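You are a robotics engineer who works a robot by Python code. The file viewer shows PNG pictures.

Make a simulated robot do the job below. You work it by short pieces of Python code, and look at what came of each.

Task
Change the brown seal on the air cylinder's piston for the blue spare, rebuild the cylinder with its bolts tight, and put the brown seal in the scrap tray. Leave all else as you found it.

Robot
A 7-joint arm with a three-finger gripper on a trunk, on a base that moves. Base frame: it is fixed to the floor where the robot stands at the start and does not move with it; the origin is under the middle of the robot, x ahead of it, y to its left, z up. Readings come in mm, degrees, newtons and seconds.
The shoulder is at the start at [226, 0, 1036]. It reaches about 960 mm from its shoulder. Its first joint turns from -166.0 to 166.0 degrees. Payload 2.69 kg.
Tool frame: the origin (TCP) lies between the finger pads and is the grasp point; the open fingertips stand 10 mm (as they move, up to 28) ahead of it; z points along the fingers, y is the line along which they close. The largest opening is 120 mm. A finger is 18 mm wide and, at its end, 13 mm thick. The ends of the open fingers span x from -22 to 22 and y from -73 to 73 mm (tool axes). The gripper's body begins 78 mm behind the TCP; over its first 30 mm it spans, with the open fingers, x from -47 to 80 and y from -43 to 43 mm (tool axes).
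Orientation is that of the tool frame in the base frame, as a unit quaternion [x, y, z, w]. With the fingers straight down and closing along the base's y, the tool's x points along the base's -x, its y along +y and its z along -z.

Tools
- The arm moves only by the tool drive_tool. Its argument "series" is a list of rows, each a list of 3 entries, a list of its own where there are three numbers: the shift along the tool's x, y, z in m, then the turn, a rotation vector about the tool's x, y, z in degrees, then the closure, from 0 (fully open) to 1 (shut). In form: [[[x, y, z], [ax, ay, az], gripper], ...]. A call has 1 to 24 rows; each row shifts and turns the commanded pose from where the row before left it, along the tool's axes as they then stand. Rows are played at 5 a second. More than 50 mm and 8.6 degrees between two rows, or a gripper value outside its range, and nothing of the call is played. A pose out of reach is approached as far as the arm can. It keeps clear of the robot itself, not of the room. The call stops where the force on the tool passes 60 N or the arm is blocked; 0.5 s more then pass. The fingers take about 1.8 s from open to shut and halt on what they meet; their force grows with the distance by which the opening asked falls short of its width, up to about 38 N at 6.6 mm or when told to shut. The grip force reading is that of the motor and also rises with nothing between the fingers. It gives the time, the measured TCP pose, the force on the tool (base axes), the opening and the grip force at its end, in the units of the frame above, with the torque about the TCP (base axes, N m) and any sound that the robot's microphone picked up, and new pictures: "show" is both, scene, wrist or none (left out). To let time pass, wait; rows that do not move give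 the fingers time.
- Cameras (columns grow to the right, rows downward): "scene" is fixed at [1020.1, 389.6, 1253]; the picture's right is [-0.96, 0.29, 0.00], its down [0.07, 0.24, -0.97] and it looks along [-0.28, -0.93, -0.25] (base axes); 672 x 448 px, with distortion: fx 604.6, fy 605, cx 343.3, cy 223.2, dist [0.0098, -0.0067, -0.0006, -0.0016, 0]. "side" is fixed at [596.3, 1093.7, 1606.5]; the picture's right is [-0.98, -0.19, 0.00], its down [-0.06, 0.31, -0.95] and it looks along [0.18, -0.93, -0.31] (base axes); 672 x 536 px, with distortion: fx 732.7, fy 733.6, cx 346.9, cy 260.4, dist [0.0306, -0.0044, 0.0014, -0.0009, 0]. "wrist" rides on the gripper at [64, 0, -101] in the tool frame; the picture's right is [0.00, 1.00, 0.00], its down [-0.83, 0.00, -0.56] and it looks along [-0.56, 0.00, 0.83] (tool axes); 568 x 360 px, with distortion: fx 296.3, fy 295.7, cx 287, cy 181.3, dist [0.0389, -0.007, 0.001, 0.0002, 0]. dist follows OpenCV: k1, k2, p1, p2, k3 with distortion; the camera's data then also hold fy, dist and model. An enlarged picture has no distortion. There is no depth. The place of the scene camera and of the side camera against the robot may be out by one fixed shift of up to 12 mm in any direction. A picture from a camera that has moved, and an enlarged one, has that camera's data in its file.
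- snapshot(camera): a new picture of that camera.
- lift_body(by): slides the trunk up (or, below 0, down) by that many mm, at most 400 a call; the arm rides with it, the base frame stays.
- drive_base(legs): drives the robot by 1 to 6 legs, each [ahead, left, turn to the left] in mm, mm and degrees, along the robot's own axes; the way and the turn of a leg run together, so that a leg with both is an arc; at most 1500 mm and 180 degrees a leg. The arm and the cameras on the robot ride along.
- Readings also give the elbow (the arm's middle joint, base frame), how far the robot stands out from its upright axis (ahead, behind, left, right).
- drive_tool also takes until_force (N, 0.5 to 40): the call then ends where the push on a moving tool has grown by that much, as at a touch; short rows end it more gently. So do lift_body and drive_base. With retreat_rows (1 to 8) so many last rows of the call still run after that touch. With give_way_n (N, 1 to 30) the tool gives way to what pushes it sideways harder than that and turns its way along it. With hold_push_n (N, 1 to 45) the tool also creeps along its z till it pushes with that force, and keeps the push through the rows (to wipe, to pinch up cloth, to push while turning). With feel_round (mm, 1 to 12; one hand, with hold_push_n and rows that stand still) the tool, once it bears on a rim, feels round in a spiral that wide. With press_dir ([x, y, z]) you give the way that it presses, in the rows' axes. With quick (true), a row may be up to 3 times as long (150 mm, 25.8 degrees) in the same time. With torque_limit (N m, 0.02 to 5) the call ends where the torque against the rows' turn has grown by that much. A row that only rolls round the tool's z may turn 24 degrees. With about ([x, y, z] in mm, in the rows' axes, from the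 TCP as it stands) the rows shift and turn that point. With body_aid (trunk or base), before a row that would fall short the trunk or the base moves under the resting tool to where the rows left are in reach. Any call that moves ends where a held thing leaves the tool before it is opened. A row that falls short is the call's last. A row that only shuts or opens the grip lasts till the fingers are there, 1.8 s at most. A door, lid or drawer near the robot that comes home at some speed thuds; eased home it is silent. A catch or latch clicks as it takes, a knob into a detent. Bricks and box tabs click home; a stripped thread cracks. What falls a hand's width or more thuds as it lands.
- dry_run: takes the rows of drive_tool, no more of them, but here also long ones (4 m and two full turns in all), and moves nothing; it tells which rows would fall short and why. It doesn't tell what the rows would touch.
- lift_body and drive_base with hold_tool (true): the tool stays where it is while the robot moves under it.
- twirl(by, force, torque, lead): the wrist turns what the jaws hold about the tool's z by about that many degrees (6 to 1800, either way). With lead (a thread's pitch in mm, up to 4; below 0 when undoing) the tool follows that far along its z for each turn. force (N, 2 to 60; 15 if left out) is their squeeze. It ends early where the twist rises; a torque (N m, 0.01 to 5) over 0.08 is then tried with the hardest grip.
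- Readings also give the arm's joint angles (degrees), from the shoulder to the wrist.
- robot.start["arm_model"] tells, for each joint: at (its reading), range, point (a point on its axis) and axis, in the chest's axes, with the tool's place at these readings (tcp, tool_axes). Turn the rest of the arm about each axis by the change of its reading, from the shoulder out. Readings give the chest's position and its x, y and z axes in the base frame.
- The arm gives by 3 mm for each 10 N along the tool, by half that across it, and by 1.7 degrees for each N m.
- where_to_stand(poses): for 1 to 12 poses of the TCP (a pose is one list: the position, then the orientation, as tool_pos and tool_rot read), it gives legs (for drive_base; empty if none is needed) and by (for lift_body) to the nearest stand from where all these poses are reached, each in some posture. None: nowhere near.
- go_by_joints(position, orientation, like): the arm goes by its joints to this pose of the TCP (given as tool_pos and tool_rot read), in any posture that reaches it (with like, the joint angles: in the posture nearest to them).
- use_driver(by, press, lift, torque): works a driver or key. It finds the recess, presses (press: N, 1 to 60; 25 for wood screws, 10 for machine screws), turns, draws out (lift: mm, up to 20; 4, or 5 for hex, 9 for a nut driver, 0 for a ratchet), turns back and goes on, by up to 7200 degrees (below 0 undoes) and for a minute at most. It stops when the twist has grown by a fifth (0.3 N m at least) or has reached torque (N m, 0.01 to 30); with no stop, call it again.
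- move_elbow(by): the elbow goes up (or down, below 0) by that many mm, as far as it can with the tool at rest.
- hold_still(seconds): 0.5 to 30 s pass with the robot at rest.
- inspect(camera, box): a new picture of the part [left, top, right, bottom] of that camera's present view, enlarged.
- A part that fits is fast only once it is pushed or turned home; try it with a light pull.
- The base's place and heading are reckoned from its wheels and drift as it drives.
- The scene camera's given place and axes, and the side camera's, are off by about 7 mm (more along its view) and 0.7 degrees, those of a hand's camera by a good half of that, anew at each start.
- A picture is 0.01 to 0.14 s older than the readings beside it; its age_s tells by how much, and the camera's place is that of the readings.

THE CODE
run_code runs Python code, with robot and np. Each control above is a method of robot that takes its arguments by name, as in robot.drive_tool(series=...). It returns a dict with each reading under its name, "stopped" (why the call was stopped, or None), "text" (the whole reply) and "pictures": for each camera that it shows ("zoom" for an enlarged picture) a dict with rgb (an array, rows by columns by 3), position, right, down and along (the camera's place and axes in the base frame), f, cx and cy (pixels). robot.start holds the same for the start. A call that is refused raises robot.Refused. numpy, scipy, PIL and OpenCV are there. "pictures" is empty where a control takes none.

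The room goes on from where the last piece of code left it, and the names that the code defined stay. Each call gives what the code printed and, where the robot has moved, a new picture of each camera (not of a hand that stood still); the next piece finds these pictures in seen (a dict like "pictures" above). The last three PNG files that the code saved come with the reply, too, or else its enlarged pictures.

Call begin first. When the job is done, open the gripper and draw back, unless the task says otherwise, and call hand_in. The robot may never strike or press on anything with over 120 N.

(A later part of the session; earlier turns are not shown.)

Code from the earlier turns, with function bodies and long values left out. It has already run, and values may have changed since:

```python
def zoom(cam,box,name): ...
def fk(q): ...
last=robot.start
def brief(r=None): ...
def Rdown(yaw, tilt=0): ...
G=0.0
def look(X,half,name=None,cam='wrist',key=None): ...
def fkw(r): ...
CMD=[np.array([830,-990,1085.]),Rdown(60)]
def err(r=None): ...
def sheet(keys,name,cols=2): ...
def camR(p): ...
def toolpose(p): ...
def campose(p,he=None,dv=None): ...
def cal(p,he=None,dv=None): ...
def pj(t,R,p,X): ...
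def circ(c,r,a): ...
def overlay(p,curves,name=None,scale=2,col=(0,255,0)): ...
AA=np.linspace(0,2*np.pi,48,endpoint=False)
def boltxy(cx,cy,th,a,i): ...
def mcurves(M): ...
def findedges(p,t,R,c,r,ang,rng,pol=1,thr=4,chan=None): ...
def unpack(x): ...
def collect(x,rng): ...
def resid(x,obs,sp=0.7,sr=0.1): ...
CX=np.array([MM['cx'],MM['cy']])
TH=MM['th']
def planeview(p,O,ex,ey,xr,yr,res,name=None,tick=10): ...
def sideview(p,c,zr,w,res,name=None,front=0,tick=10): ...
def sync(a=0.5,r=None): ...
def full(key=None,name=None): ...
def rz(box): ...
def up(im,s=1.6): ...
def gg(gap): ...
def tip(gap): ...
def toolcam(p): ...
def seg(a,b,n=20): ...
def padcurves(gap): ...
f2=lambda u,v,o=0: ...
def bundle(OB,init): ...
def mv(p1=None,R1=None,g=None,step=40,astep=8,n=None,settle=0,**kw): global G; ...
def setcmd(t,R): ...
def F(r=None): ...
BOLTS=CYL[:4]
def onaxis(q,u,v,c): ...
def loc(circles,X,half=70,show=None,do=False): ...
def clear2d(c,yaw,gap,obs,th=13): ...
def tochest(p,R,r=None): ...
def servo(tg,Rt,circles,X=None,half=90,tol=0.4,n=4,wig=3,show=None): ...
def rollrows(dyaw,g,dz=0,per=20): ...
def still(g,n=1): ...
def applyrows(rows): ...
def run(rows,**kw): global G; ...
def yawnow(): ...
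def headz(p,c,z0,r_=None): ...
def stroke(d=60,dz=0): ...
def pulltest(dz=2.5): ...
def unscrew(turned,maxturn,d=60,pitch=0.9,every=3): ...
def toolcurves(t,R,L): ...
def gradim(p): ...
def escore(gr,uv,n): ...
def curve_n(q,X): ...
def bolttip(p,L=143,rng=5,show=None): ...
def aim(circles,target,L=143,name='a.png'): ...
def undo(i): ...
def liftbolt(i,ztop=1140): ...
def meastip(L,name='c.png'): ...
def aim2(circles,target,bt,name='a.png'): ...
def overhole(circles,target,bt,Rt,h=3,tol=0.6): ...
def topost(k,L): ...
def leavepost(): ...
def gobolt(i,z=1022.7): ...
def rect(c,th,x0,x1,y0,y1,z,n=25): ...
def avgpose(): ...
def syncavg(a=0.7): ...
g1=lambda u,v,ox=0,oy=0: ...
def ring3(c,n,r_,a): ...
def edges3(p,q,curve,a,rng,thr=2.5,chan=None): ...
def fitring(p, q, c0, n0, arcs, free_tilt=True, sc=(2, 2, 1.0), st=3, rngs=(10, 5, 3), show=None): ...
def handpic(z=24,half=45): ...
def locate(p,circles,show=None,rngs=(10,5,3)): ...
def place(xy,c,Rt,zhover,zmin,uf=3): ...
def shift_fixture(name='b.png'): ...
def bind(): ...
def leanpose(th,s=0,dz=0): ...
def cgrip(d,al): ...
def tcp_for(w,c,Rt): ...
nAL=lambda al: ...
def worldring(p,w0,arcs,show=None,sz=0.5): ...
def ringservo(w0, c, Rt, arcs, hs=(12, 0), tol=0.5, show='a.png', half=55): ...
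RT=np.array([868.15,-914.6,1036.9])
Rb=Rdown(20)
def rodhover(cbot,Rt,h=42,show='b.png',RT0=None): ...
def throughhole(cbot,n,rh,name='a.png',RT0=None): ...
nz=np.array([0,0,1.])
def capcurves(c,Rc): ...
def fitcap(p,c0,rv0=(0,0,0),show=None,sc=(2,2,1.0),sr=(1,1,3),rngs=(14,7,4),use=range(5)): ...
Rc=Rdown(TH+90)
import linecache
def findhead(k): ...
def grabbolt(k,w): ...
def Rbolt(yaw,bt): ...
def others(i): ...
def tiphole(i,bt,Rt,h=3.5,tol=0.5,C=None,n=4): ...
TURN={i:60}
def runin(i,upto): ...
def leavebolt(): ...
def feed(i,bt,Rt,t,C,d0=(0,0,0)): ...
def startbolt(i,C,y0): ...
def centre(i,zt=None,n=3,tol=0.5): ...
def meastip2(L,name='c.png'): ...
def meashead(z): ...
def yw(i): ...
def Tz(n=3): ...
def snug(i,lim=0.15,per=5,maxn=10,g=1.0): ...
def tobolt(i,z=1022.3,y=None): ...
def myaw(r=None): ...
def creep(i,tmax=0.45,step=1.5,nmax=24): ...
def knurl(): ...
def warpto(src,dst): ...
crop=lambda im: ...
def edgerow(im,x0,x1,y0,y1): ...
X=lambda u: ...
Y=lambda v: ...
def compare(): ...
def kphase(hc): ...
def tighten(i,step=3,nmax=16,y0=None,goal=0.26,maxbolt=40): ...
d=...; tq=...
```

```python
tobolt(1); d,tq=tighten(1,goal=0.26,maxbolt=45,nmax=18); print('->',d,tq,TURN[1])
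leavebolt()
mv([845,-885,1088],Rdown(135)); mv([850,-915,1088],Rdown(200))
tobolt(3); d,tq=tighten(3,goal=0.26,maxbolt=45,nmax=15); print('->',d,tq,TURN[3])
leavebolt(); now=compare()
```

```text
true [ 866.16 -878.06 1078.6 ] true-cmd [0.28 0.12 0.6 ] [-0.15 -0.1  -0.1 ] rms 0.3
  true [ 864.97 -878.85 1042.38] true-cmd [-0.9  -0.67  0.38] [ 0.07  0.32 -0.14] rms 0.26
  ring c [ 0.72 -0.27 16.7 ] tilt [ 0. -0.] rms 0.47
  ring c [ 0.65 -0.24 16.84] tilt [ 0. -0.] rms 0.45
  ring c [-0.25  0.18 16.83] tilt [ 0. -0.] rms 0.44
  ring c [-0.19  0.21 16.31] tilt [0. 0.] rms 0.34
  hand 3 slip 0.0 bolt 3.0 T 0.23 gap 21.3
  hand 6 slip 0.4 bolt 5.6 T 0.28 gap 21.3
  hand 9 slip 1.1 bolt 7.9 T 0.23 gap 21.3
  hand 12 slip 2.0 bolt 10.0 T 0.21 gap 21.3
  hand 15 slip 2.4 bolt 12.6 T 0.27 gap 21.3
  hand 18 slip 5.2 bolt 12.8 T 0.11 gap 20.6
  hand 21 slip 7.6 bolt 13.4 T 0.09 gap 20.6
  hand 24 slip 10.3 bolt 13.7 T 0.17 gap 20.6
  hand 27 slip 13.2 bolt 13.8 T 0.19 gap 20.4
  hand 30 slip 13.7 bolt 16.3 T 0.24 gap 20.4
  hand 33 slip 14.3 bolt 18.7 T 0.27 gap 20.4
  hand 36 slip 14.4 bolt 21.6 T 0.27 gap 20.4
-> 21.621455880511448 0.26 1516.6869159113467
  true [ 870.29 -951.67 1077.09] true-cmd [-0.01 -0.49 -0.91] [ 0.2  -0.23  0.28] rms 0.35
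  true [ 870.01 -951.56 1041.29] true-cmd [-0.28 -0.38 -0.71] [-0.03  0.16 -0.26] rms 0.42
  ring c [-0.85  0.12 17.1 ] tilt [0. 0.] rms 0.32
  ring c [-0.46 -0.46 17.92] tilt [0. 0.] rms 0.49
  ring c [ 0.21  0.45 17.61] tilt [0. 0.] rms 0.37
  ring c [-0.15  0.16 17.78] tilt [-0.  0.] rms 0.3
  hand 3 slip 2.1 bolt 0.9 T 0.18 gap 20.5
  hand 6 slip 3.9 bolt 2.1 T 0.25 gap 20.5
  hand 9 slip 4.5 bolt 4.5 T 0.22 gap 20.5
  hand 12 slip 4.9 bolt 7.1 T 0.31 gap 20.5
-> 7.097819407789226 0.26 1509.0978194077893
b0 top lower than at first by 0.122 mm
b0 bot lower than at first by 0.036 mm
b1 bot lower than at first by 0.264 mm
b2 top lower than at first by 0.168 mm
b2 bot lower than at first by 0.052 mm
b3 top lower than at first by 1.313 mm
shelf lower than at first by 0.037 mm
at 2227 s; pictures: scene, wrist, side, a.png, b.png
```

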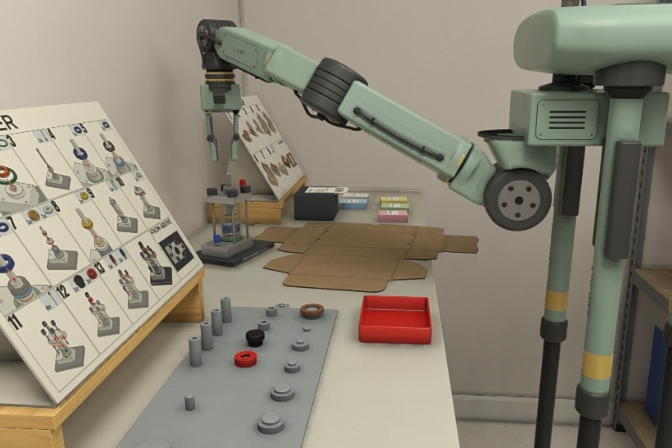

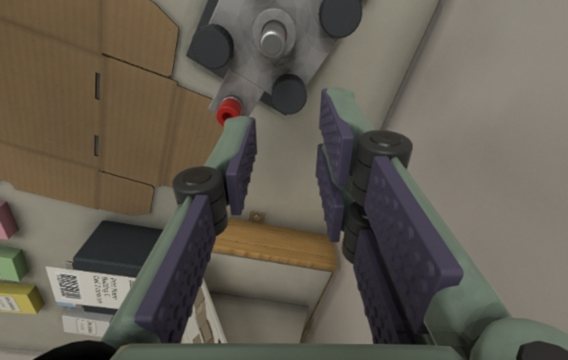

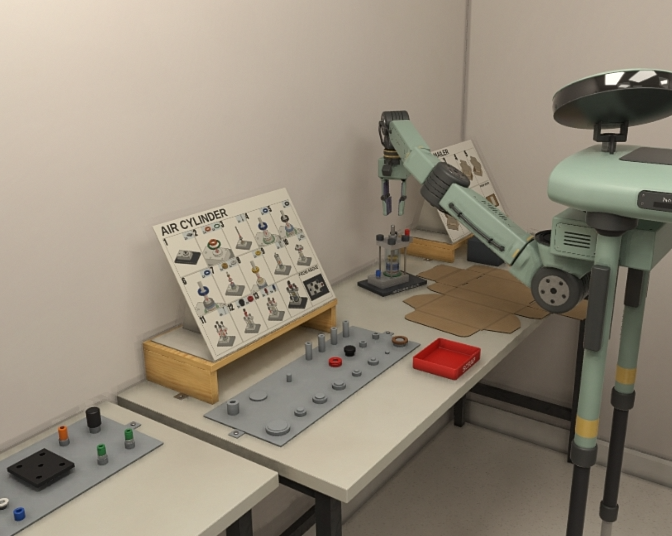

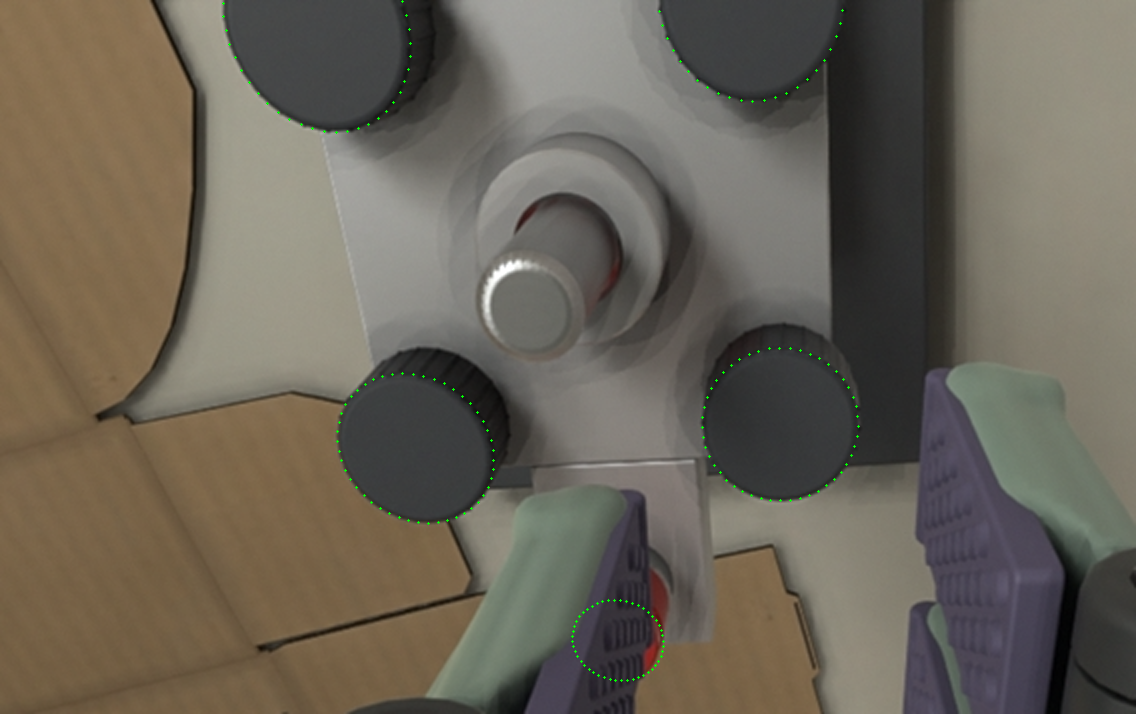

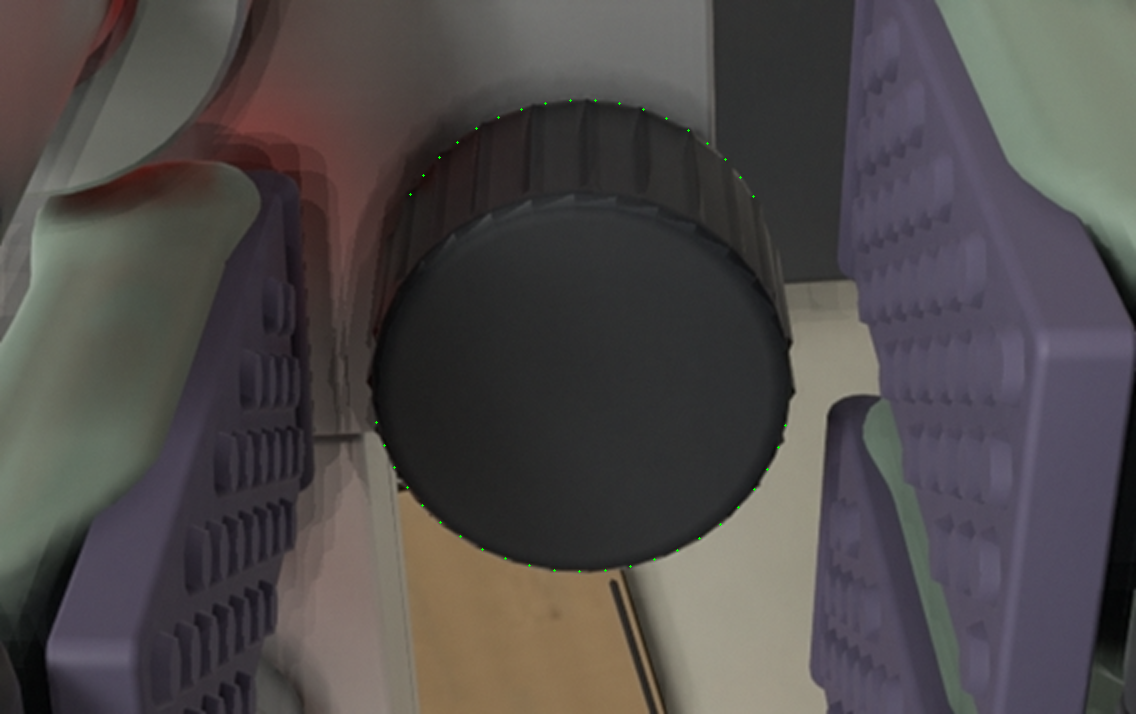

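```python
mv([835,-880,1088],Rdown(200)); mv([820,-760,1085],Rdown(110),g=gg(44)); mv([860,-500,1040],Rdown(30))
w0=np.array([923.0,-370.7,865.0])
mv([*w0[:2],1000],Rb); mv([*w0[:2],945],Rb,step=20,settle=3)
p=look(w0,36); overlay(cal(p),[circ(w0,15.5,AA),circ(w0,6.5,AA),circ(w0-[0,0,10],15.5,AA)],'a.png')
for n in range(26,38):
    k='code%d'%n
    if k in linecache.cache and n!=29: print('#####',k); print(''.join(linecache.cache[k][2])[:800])
```

```text
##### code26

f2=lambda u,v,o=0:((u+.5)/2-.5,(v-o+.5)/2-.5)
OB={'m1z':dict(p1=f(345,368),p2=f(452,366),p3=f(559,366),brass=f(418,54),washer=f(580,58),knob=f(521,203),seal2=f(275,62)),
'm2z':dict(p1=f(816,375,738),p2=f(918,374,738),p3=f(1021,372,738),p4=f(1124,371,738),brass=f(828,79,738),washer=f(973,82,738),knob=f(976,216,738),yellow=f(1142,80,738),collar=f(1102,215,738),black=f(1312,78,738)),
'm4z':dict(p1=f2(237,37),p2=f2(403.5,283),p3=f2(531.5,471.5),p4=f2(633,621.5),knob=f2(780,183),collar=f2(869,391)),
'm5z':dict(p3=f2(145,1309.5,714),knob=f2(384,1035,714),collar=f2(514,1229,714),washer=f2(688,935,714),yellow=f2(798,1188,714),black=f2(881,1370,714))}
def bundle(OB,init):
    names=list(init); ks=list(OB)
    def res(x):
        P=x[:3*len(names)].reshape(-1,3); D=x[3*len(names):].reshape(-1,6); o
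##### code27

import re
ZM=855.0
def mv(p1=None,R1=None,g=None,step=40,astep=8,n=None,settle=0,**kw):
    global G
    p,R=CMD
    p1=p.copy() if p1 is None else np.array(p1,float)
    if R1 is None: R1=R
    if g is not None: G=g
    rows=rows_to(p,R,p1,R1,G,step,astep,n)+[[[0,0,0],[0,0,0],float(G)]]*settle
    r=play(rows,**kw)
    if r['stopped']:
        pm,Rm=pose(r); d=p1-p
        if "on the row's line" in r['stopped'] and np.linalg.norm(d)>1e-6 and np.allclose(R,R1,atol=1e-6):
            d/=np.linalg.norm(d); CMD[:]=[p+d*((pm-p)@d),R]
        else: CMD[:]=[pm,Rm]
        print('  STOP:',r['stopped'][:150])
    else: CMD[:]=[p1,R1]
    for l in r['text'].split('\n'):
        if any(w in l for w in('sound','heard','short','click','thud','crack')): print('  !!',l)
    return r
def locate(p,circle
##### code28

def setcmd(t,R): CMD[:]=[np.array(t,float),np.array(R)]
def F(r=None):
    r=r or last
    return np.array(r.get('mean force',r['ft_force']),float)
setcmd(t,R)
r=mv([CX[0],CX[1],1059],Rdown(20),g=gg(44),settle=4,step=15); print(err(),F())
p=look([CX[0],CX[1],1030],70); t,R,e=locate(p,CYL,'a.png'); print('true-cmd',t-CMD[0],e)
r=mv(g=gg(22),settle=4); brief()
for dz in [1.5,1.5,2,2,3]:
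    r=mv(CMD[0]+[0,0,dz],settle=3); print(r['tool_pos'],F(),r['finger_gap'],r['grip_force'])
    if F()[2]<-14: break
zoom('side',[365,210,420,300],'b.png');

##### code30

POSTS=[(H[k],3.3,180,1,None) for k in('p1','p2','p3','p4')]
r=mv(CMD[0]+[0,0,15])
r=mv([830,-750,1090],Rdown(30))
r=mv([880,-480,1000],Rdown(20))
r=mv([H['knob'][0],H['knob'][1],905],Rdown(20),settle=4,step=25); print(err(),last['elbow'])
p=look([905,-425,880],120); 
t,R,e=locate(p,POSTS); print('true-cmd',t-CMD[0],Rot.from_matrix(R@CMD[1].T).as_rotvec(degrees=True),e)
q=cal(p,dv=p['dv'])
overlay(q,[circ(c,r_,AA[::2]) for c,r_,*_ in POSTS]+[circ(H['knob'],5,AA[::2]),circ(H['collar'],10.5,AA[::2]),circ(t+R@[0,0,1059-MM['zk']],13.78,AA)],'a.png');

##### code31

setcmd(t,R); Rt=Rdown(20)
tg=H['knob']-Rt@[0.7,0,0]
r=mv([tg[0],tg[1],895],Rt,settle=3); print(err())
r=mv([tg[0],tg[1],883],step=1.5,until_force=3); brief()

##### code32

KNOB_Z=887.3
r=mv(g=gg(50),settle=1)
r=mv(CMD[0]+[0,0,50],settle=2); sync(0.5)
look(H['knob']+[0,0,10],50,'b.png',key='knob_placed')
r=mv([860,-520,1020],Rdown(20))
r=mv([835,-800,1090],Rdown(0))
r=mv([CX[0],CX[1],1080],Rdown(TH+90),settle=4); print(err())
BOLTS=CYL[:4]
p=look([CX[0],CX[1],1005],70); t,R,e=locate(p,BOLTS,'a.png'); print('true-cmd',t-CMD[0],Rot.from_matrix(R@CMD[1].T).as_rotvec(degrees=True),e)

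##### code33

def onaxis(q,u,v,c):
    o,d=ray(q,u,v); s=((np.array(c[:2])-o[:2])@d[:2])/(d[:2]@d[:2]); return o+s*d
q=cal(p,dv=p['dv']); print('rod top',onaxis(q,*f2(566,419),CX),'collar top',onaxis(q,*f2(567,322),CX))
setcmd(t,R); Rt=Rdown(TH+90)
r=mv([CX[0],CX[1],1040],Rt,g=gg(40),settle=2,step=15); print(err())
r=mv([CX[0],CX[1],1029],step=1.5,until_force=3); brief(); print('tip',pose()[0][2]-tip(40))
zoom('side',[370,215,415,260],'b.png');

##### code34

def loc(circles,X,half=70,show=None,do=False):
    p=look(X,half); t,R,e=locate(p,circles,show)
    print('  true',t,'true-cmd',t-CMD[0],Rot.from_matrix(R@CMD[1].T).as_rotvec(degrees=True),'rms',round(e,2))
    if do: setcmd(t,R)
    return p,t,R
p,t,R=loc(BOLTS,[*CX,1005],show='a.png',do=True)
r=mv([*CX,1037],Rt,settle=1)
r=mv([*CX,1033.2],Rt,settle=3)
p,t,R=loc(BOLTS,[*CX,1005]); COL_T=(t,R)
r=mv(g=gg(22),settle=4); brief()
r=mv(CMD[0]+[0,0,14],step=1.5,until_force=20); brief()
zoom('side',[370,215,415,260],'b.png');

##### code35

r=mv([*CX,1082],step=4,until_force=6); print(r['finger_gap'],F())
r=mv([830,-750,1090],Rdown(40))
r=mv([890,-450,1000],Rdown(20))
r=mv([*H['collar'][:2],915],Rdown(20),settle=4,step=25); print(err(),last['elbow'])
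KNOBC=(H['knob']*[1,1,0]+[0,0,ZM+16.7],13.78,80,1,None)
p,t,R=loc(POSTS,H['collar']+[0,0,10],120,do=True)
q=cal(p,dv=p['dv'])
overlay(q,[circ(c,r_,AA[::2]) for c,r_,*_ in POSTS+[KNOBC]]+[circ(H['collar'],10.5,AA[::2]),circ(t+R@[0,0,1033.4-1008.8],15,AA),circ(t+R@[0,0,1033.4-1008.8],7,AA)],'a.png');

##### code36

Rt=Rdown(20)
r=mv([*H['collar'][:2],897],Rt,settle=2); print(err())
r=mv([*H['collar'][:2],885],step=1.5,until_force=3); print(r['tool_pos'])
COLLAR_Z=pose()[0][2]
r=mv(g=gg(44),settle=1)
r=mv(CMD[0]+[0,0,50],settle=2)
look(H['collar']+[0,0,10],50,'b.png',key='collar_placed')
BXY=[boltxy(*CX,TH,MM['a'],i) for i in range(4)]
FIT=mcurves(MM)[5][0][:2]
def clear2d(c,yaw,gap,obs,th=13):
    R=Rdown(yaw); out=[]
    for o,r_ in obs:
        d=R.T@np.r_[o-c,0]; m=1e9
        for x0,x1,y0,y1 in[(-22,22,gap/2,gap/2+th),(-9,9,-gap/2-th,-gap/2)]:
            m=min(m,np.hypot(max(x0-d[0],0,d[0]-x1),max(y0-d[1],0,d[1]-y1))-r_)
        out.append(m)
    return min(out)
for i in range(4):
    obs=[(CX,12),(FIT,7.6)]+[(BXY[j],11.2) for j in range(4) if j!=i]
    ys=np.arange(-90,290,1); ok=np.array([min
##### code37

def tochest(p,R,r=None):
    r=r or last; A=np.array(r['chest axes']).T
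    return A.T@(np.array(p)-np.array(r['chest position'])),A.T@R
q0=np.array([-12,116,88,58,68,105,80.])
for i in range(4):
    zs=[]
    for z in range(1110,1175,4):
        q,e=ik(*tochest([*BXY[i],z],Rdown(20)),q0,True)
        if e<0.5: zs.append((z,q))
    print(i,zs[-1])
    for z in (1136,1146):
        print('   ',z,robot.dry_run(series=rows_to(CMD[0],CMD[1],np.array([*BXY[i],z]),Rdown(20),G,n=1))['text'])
at 2236 s; pictures: scene, wrist, side, a.png
```

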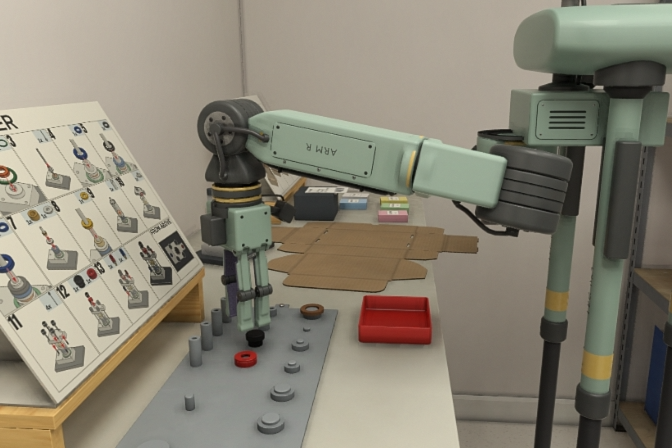

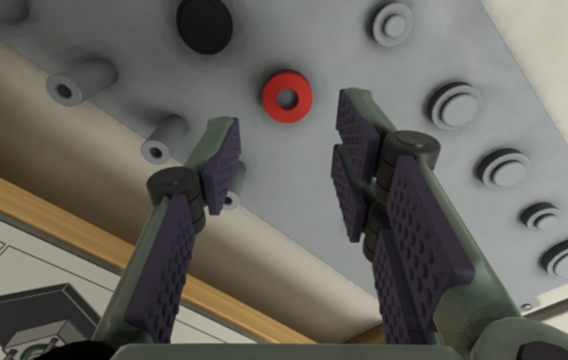

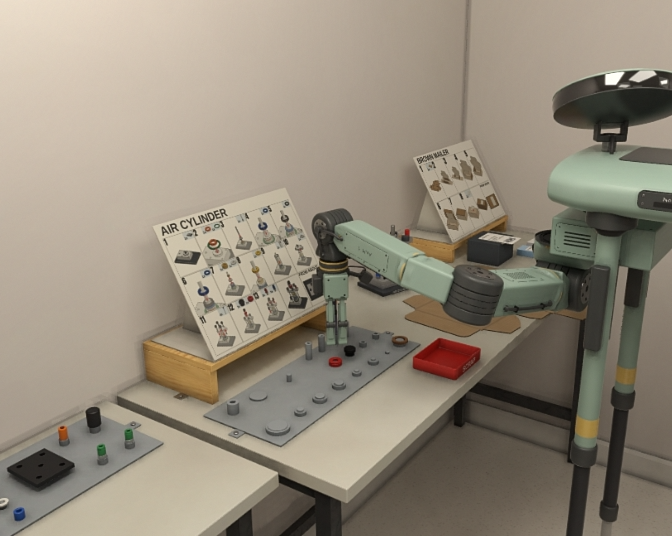

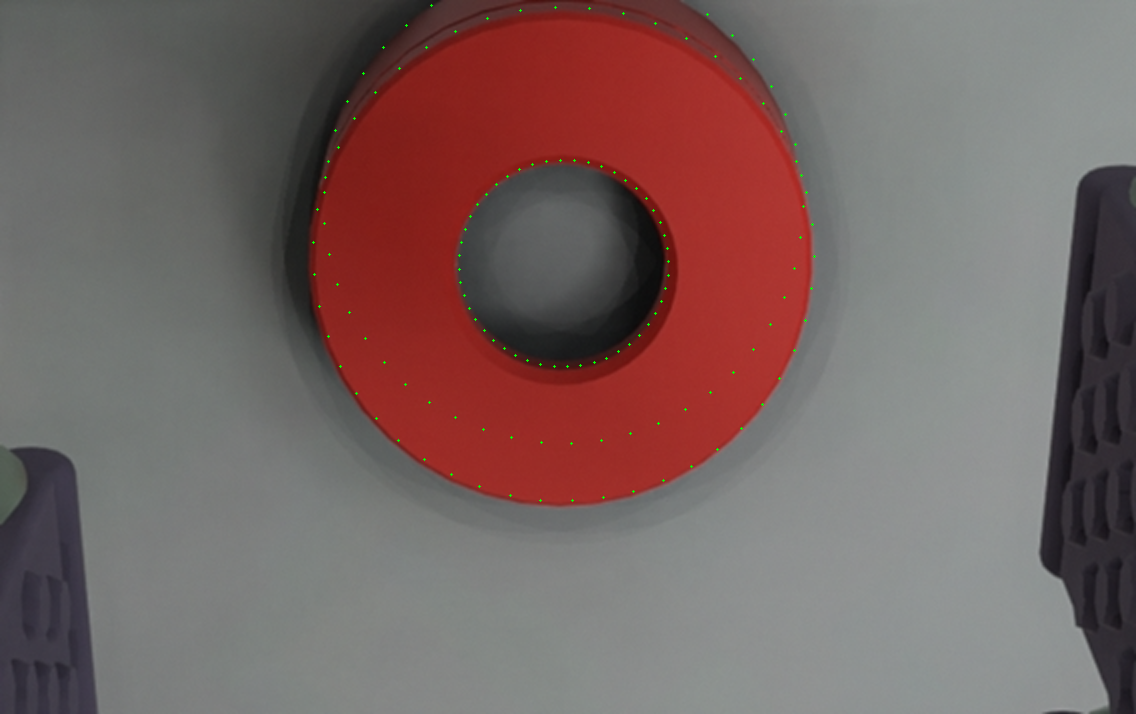

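```python
CARC=[(15.5,0.5,120,240,None),(15.5,9.6,-55,55,None),(6.55,0.6,-70,70,None)]
p=look(w0+[0,0,-4],42); w=worldring(p,w0,CARC); print(w)
cco=np.array([0,0,24.6]); w0=np.array([w[0],w[1],865.2])
mv(g=gg(42))
cc=ringservo(w0,cco,Rb,CARC,show='b.png',half=50); print(cc,last['tool_pos'])
```

```text
ring c [-0.74 -0.16 79.16] tilt [-0. -0.] rms 0.42
[ 923.31 -370.79  865.61]
  ring c [-0.5   0.01 36.11] tilt [ 0. -0.] rms 0.36
   h 12 ring minus wanted [0.42 0.2  0.49]
  ring c [-0.39 -0.12 25.63] tilt [ 0. -0.] rms 0.42
   h 0 ring minus wanted [ 0.41  0.03 -1.03]
  ring c [ 0.09  0.4  25.52] tilt [ 0. -0.] rms 0.53
   h 0 ring minus wanted [-0.22  0.34 -0.92]
  ring c [-0.09  0.02 23.27] tilt [ 0. -0.] rms 0.41
   h 0 ring minus wanted [0.07 0.05 1.33]
[-0.09  0.02 23.27] [923.7, -372.1, 890.0]
at 2244 s; pictures: scene, wrist, side, b.png
```

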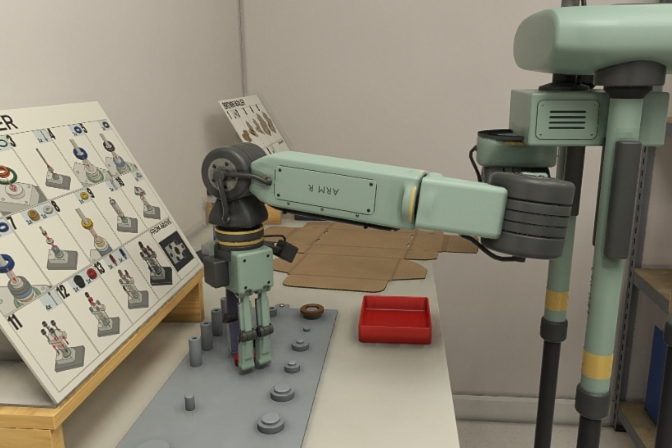

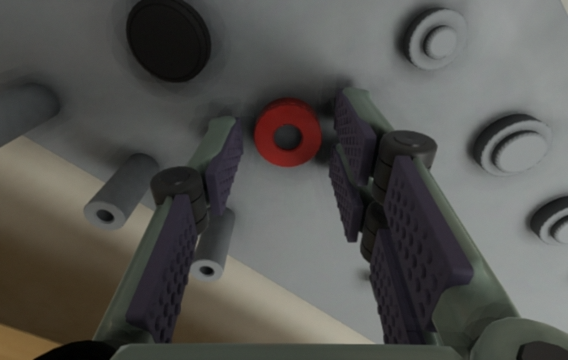

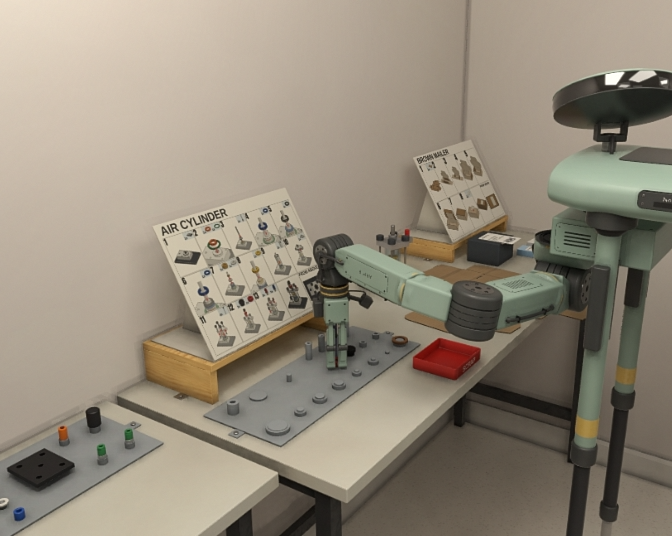

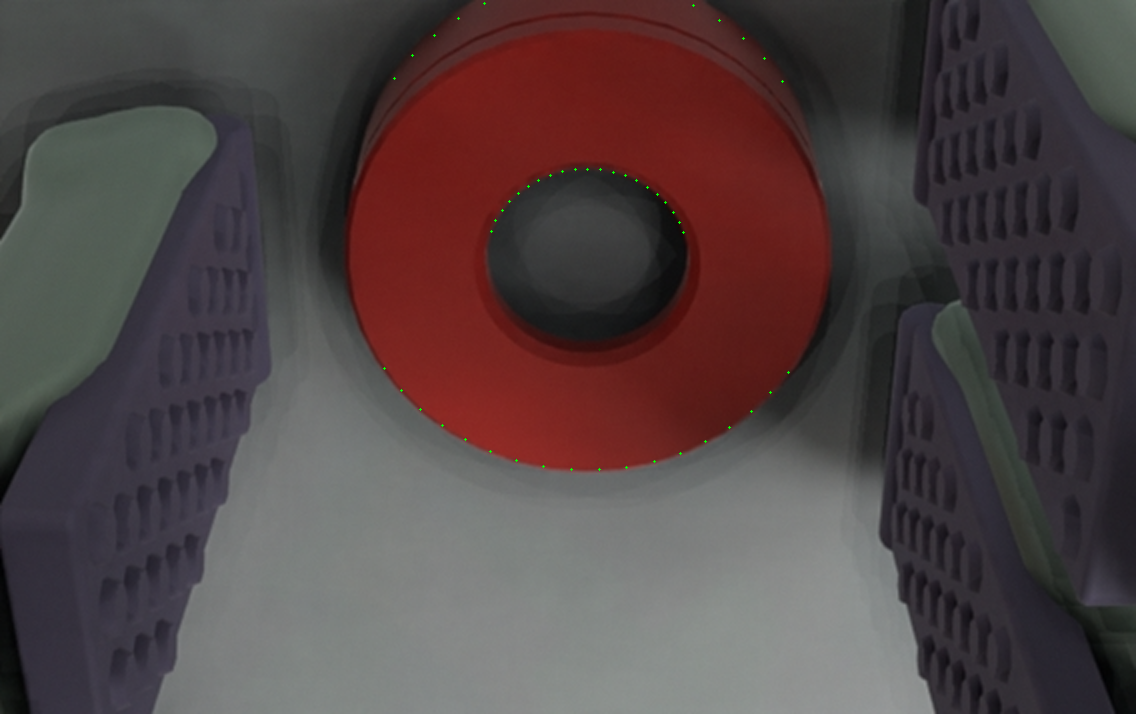

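```python
for k in range(4):
    dz=24.7-cc[2]
    if abs(dz)<0.45 and np.hypot(*cc[:2])<0.8: break
    d=CMD[1]@[cc[0],cc[1],0]
    if abs(dz)<1.1: mv(CMD[0]+[0,0,3]); mv(CMD[0]+d*0.5+[0,0,dz-3],settle=3)
    else: mv(CMD[0]+d*0.5+[0,0,dz],settle=3)
    p=handpic(27,42); cc,_=fitring(p,toolcam(p),[0,0,24.5],[0,0,1],CARC,free_tilt=False,sc=(2,2,1.0),show='b.png'); print(last['tool_pos'])
mv(g=gg(36),settle=2); mv(g=gg(22),settle=4); print(last['finger_gap'],F())
r=mv(CMD[0]+[0,0,10],step=2,until_force=5,settle=1)
mv(CMD[0]+[0,0,70],step=15,settle=1)
mv([860,-500,1050],Rdown(30)); mv([810,-780,1090],Rdown(TH+90),settle=3); brief()
p=handpic(27,42); oc,on=fitring(p,toolcam(p),cc,[0,0,1],CARC,show='a.png',sc=(2,2,0.6))
```

```text
ring c [ 0.27 -0.02 24.15] tilt [-0.  0.] rms 0.35
[924.1, -369.6, 890.3]
  ring c [ 0.36 -0.06 24.58] tilt [-0.  0.] rms 0.4
[924.7, -370.4, 891.8]
29.5 [-0.08 -0.14 -0.02]
t 2256.1 pos [809.3, -779.5, 1090.5] z [-0.004, -0.006, -1.0] F [0.6, 0.5, -0.8] T [0.01, -0.03, -0.01] gap 29.5 gf 36.3 stop None
   q [-39.3, 119.4, 73.9, 90.0, 59.3, 103.7, 48.7] elbow [736.9, -439.3, 1222.2] trunk [-614.0, -1.0]
   >> mean force: [0.05, -0.91, 0.16]
   >> joints allow a turn about the tool's z of: [130.0, -220.0]
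  ring c [ 0.54 -0.18 23.39] tilt [-0.22  0.28] rms 0.33
at 2256 s; pictures: scene, wrist, side, b.png, a.png
```

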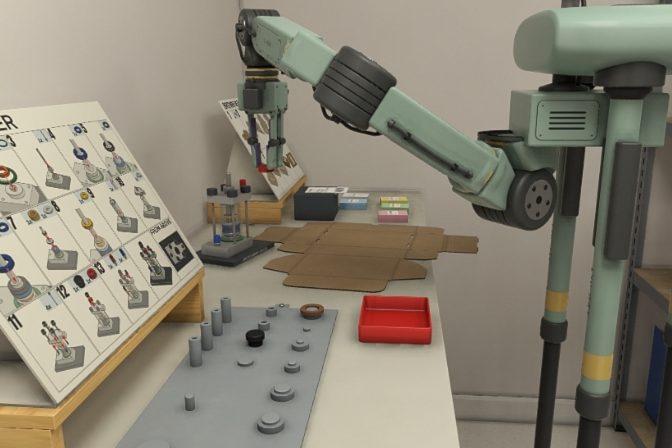

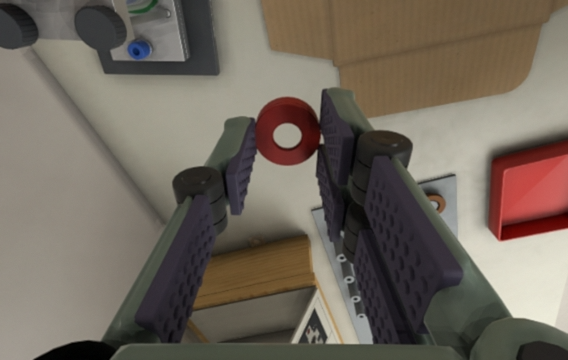

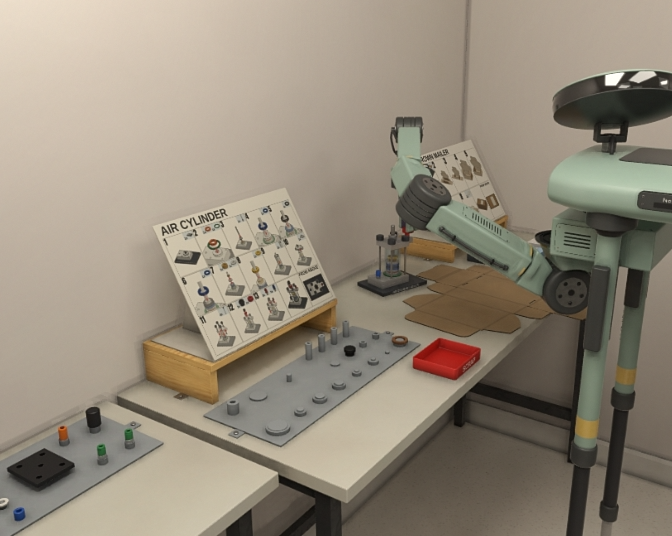

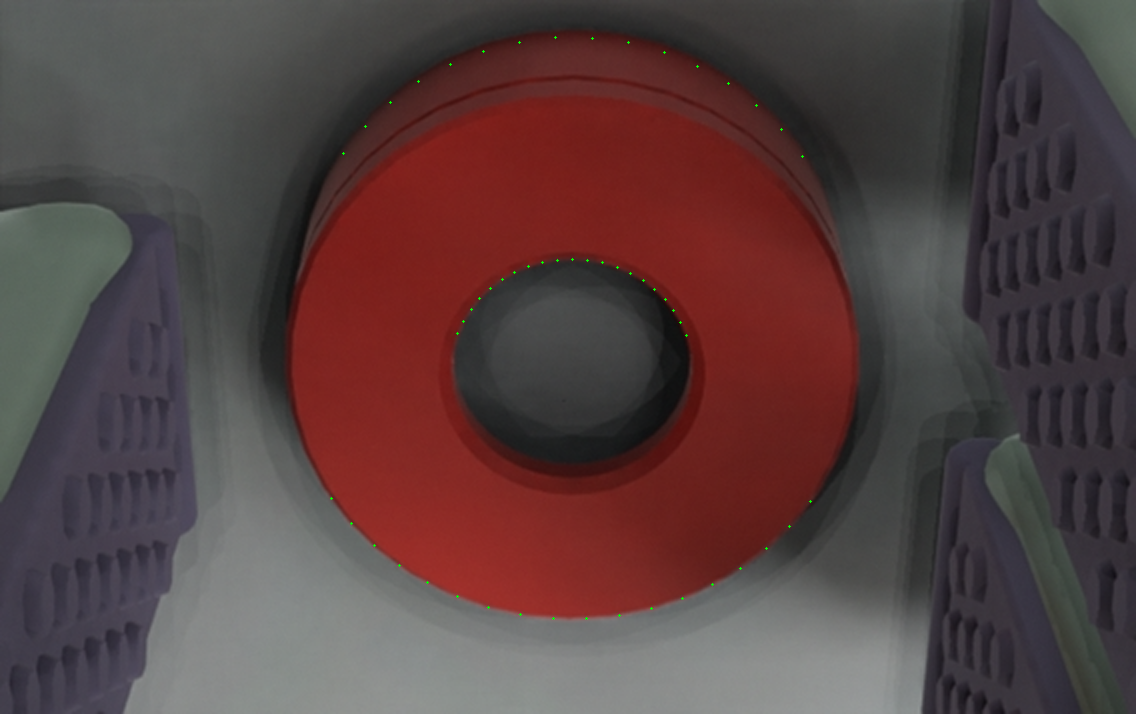

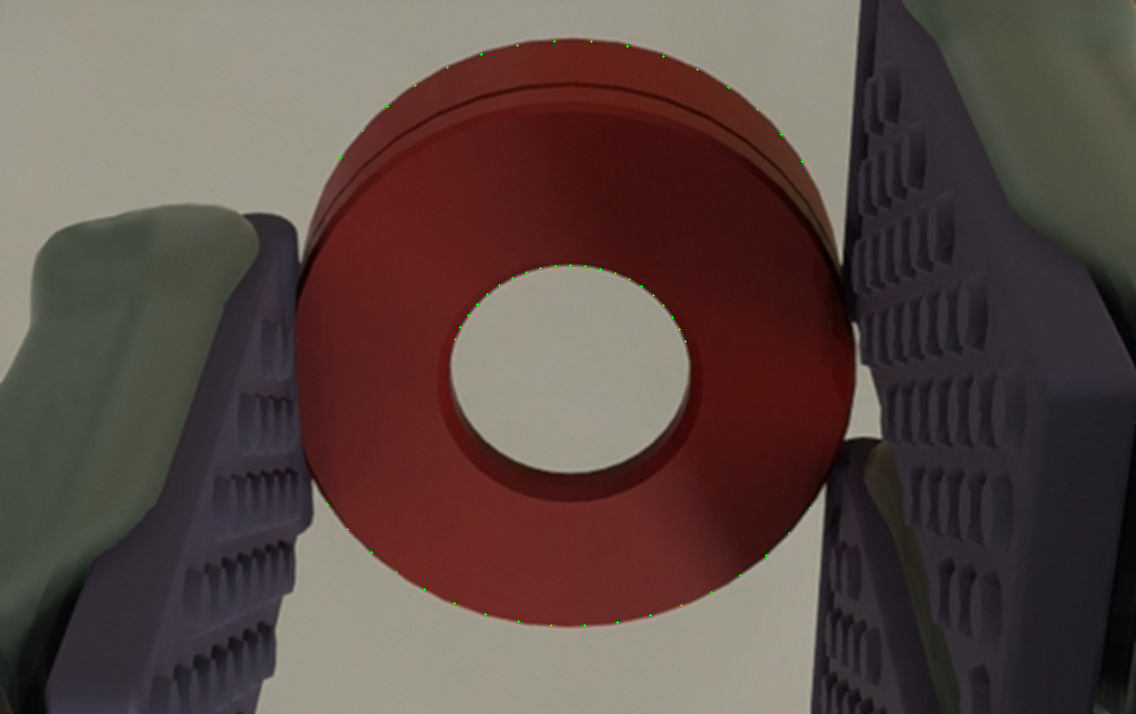

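```python
oc=np.array([0.0,-0.18,24.4]); ob=oc+3*nz
mv([CX[0],CX[1],1110],Rc,step=20,settle=3)
p,t,R=loc(BOLTS,[*CX[:2],1005],75,do=True)
p=look(RT,31)
rc,_=fitring(p,toolcam(p),R.T@(RT-t),R.T@[0,0,-1.],[(6,1.0,100,260,None),(6,1.1,-70,70,None)],free_tilt=False,sc=(2,2,0.3),show='b.png',rngs=(20,10,4)); print('rod top',t+R@rc)
RT2=0.5*(t+R@rc)+0.5*RT; RT2[2]=RT[2]
mv(tcp_for(RT2+[0,0,14],ob,Rc),Rc,step=10,settle=2)
p,t,R=loc(BOLTS,[*CX[:2],1005],95,do=True)
r=mv(tcp_for(RT2+[0,0,2],ob,Rc),Rc,step=2.5,settle=3,until_force=3)
p,t,R=loc(BOLTS,[*CX[:2],1005],100); print('hole-rod',t+R@ob-RT2)
p=throughhole(ob,nz,6.55,RT0=RT2)
```

```text
true [ 867.96 -912.74 1111.  ] true-cmd [-0.12  1.94  1.  ] [-0.34  0.2  -0.25] rms 0.27
  ring c [ 1.2  -1.54 74.14] tilt [0. 0.] rms 0.41
rod top [ 868.05 -915.11 1036.88]
  true [ 867.54 -914.75 1079.47] true-cmd [-0.42 -0.01  1.17] [0.24 0.01 0.34] rms 0.26
  true [ 868.35 -915.56 1065.71] true-cmd [ 0.38 -0.83 -0.59] [ 0.22  0.12 -0.22] rms 0.21
hole-rod [ 0.32 -0.72  1.41]
hole-rod by pose [ 0.27 -0.98  1.13]
at 2262 s; pictures: scene, wrist, side, b.png, a.png
```

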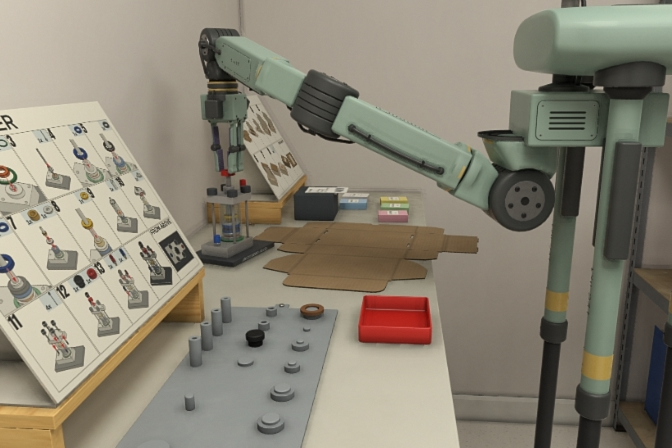

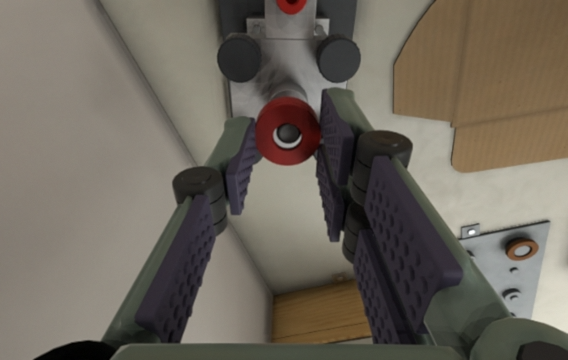

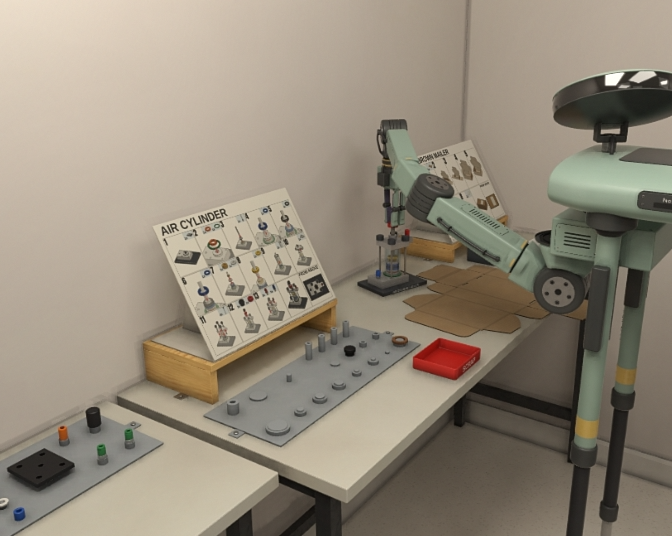

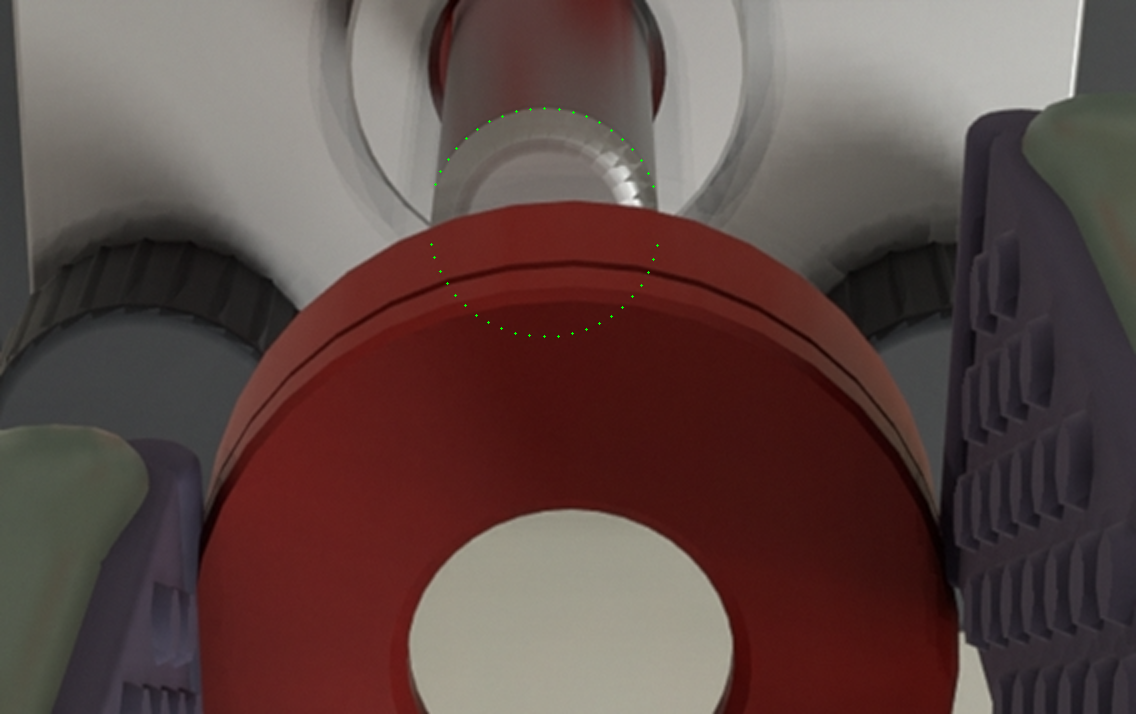

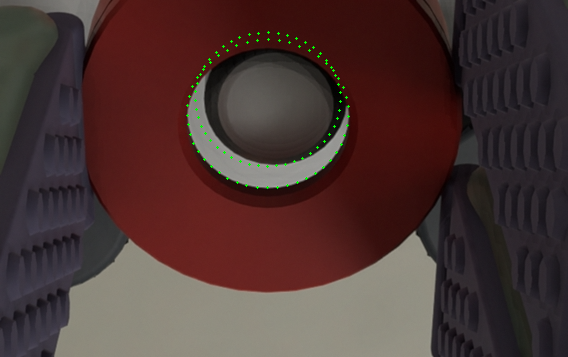

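```python
p,t,R=loc(BOLTS,[*CX[:2],1005],100,do=True)
tg=tcp_for([RT2[0]-0.1,RT2[1]+0.1,1008.8],oc,Rc); print(tg)
mv([tg[0],tg[1],CMD[0][2]+0.8],Rc,settle=2)
r=mv([tg[0],tg[1],CMD[0][2]-8],Rc,step=1.2,until_force=3); print(r['tool_pos'],F())
if not r['stopped']:
    r=mv([tg[0],tg[1],1043],Rc,step=3,until_force=3,settle=3)
    p,t,R=loc(BOLTS,[*CX[:2],1005],110); print('collar top',t+R@oc)
    if not r['stopped']:
        setcmd(0.7*t+0.3*CMD[0],CMD[1])
        r=mv([tg[0],tg[1],1030],Rc,step=1.2,until_force=5); brief()
p,t,R=loc(BOLTS,[*CX[:2],1005],120,show='a.png'); print('collar top',t+R@oc)
zoom('scene',[205,170,255,205],'c.png')
```

```text
true [ 868.35 -915.56 1065.71] true-cmd [ 0.38 -0.82 -0.59] [ 0.22  0.12 -0.22] rms 0.21
[ 867.87 -914.64 1033.2 ]
  STOP: stopped in row 7: the force on the tool changed by as much as was asked; the commanded pose now lies on the row's line, as far along as the tool got
[867.7, -913.7, 1061.6] [ 1.1 -0.6  1.5]
  true [ 867.38 -914.49 1061.25] true-cmd [-0.49  0.15 -0.35] [-0.42 -0.24 -0.25] rms 0.16
collar top [ 867.61 -914.79 1036.85]
at 2265 s; pictures: scene, wrist, side, a.png, c.png
```

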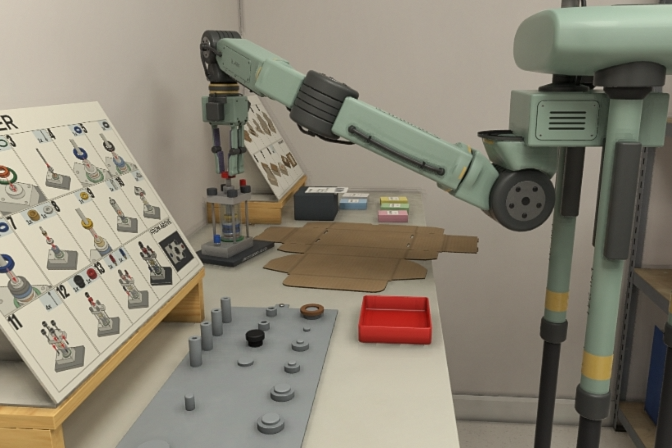

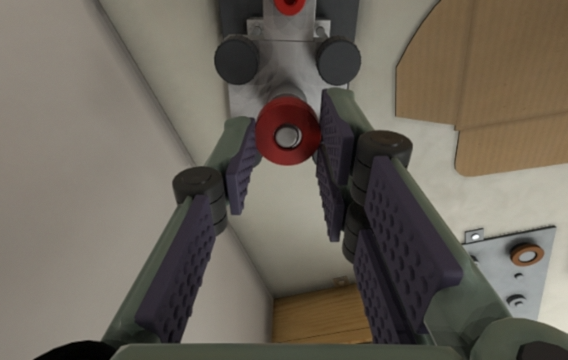

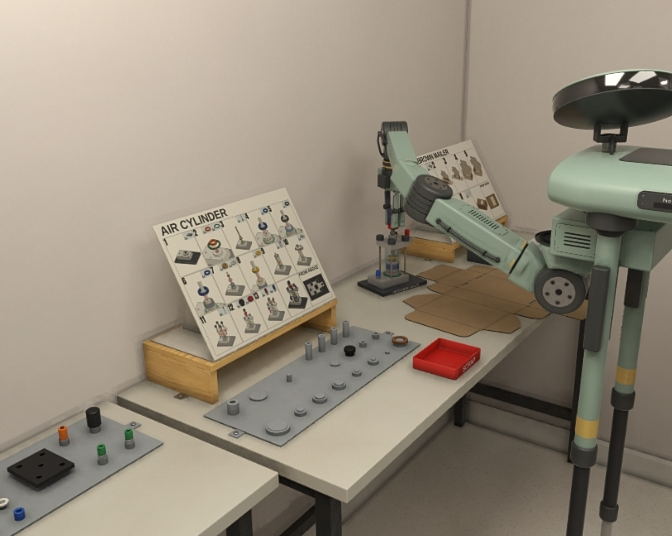

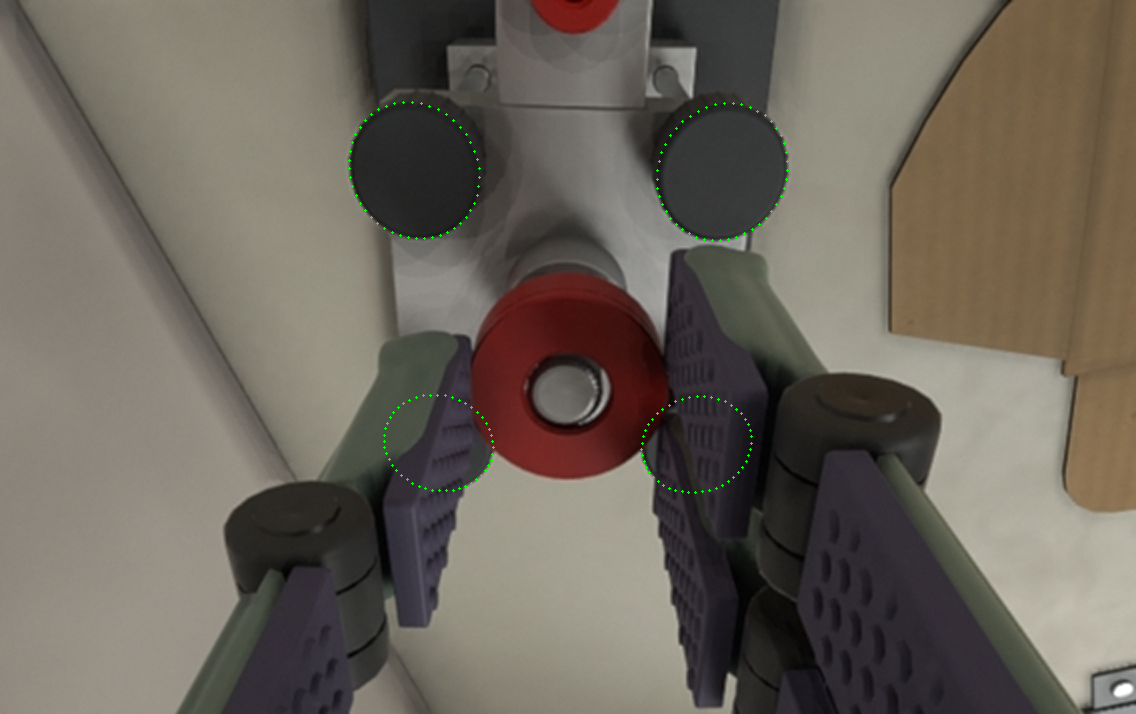

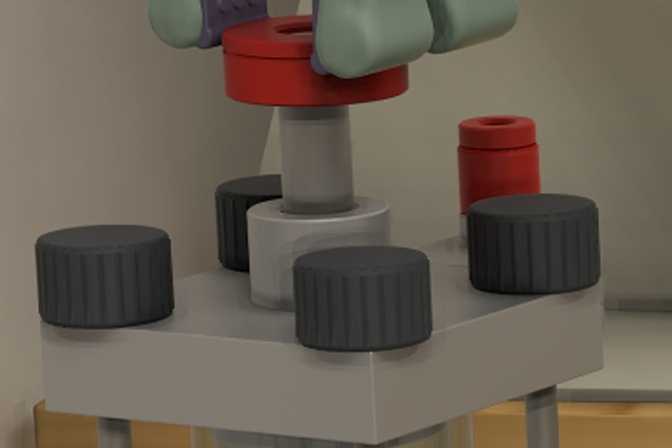

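```python
p=handpic(26,31); q=toolcam(p)
rc,_=fitring(p,q,[0,-0.5,27.0],[0,0,1],[(4.85,0,0,360,None)],free_tilt=False,sc=(2,2,0.3),rngs=(20,10,4))
oc2,_=fitring(p,q,oc,[0,0,1],CARC,free_tilt=False,sc=(2,2,0.2))
overlay(q,[ring3(rc,nz,4.85,AA),ring3(oc2+[0,0,2.4],nz,6.55,AA)],'a.png'); print(rc-oc2,F())
```

```text
ring c [-1.21 -0.61 26.66] tilt [-0. -0.] rms 0.41
  ring c [ 0.12 -0.13 24.13] tilt [ 0. -0.] rms 0.45
[-1.33 -0.47  2.52] [ 1.1 -0.6  1.5]
at 2265 s; pictures: a.png
```

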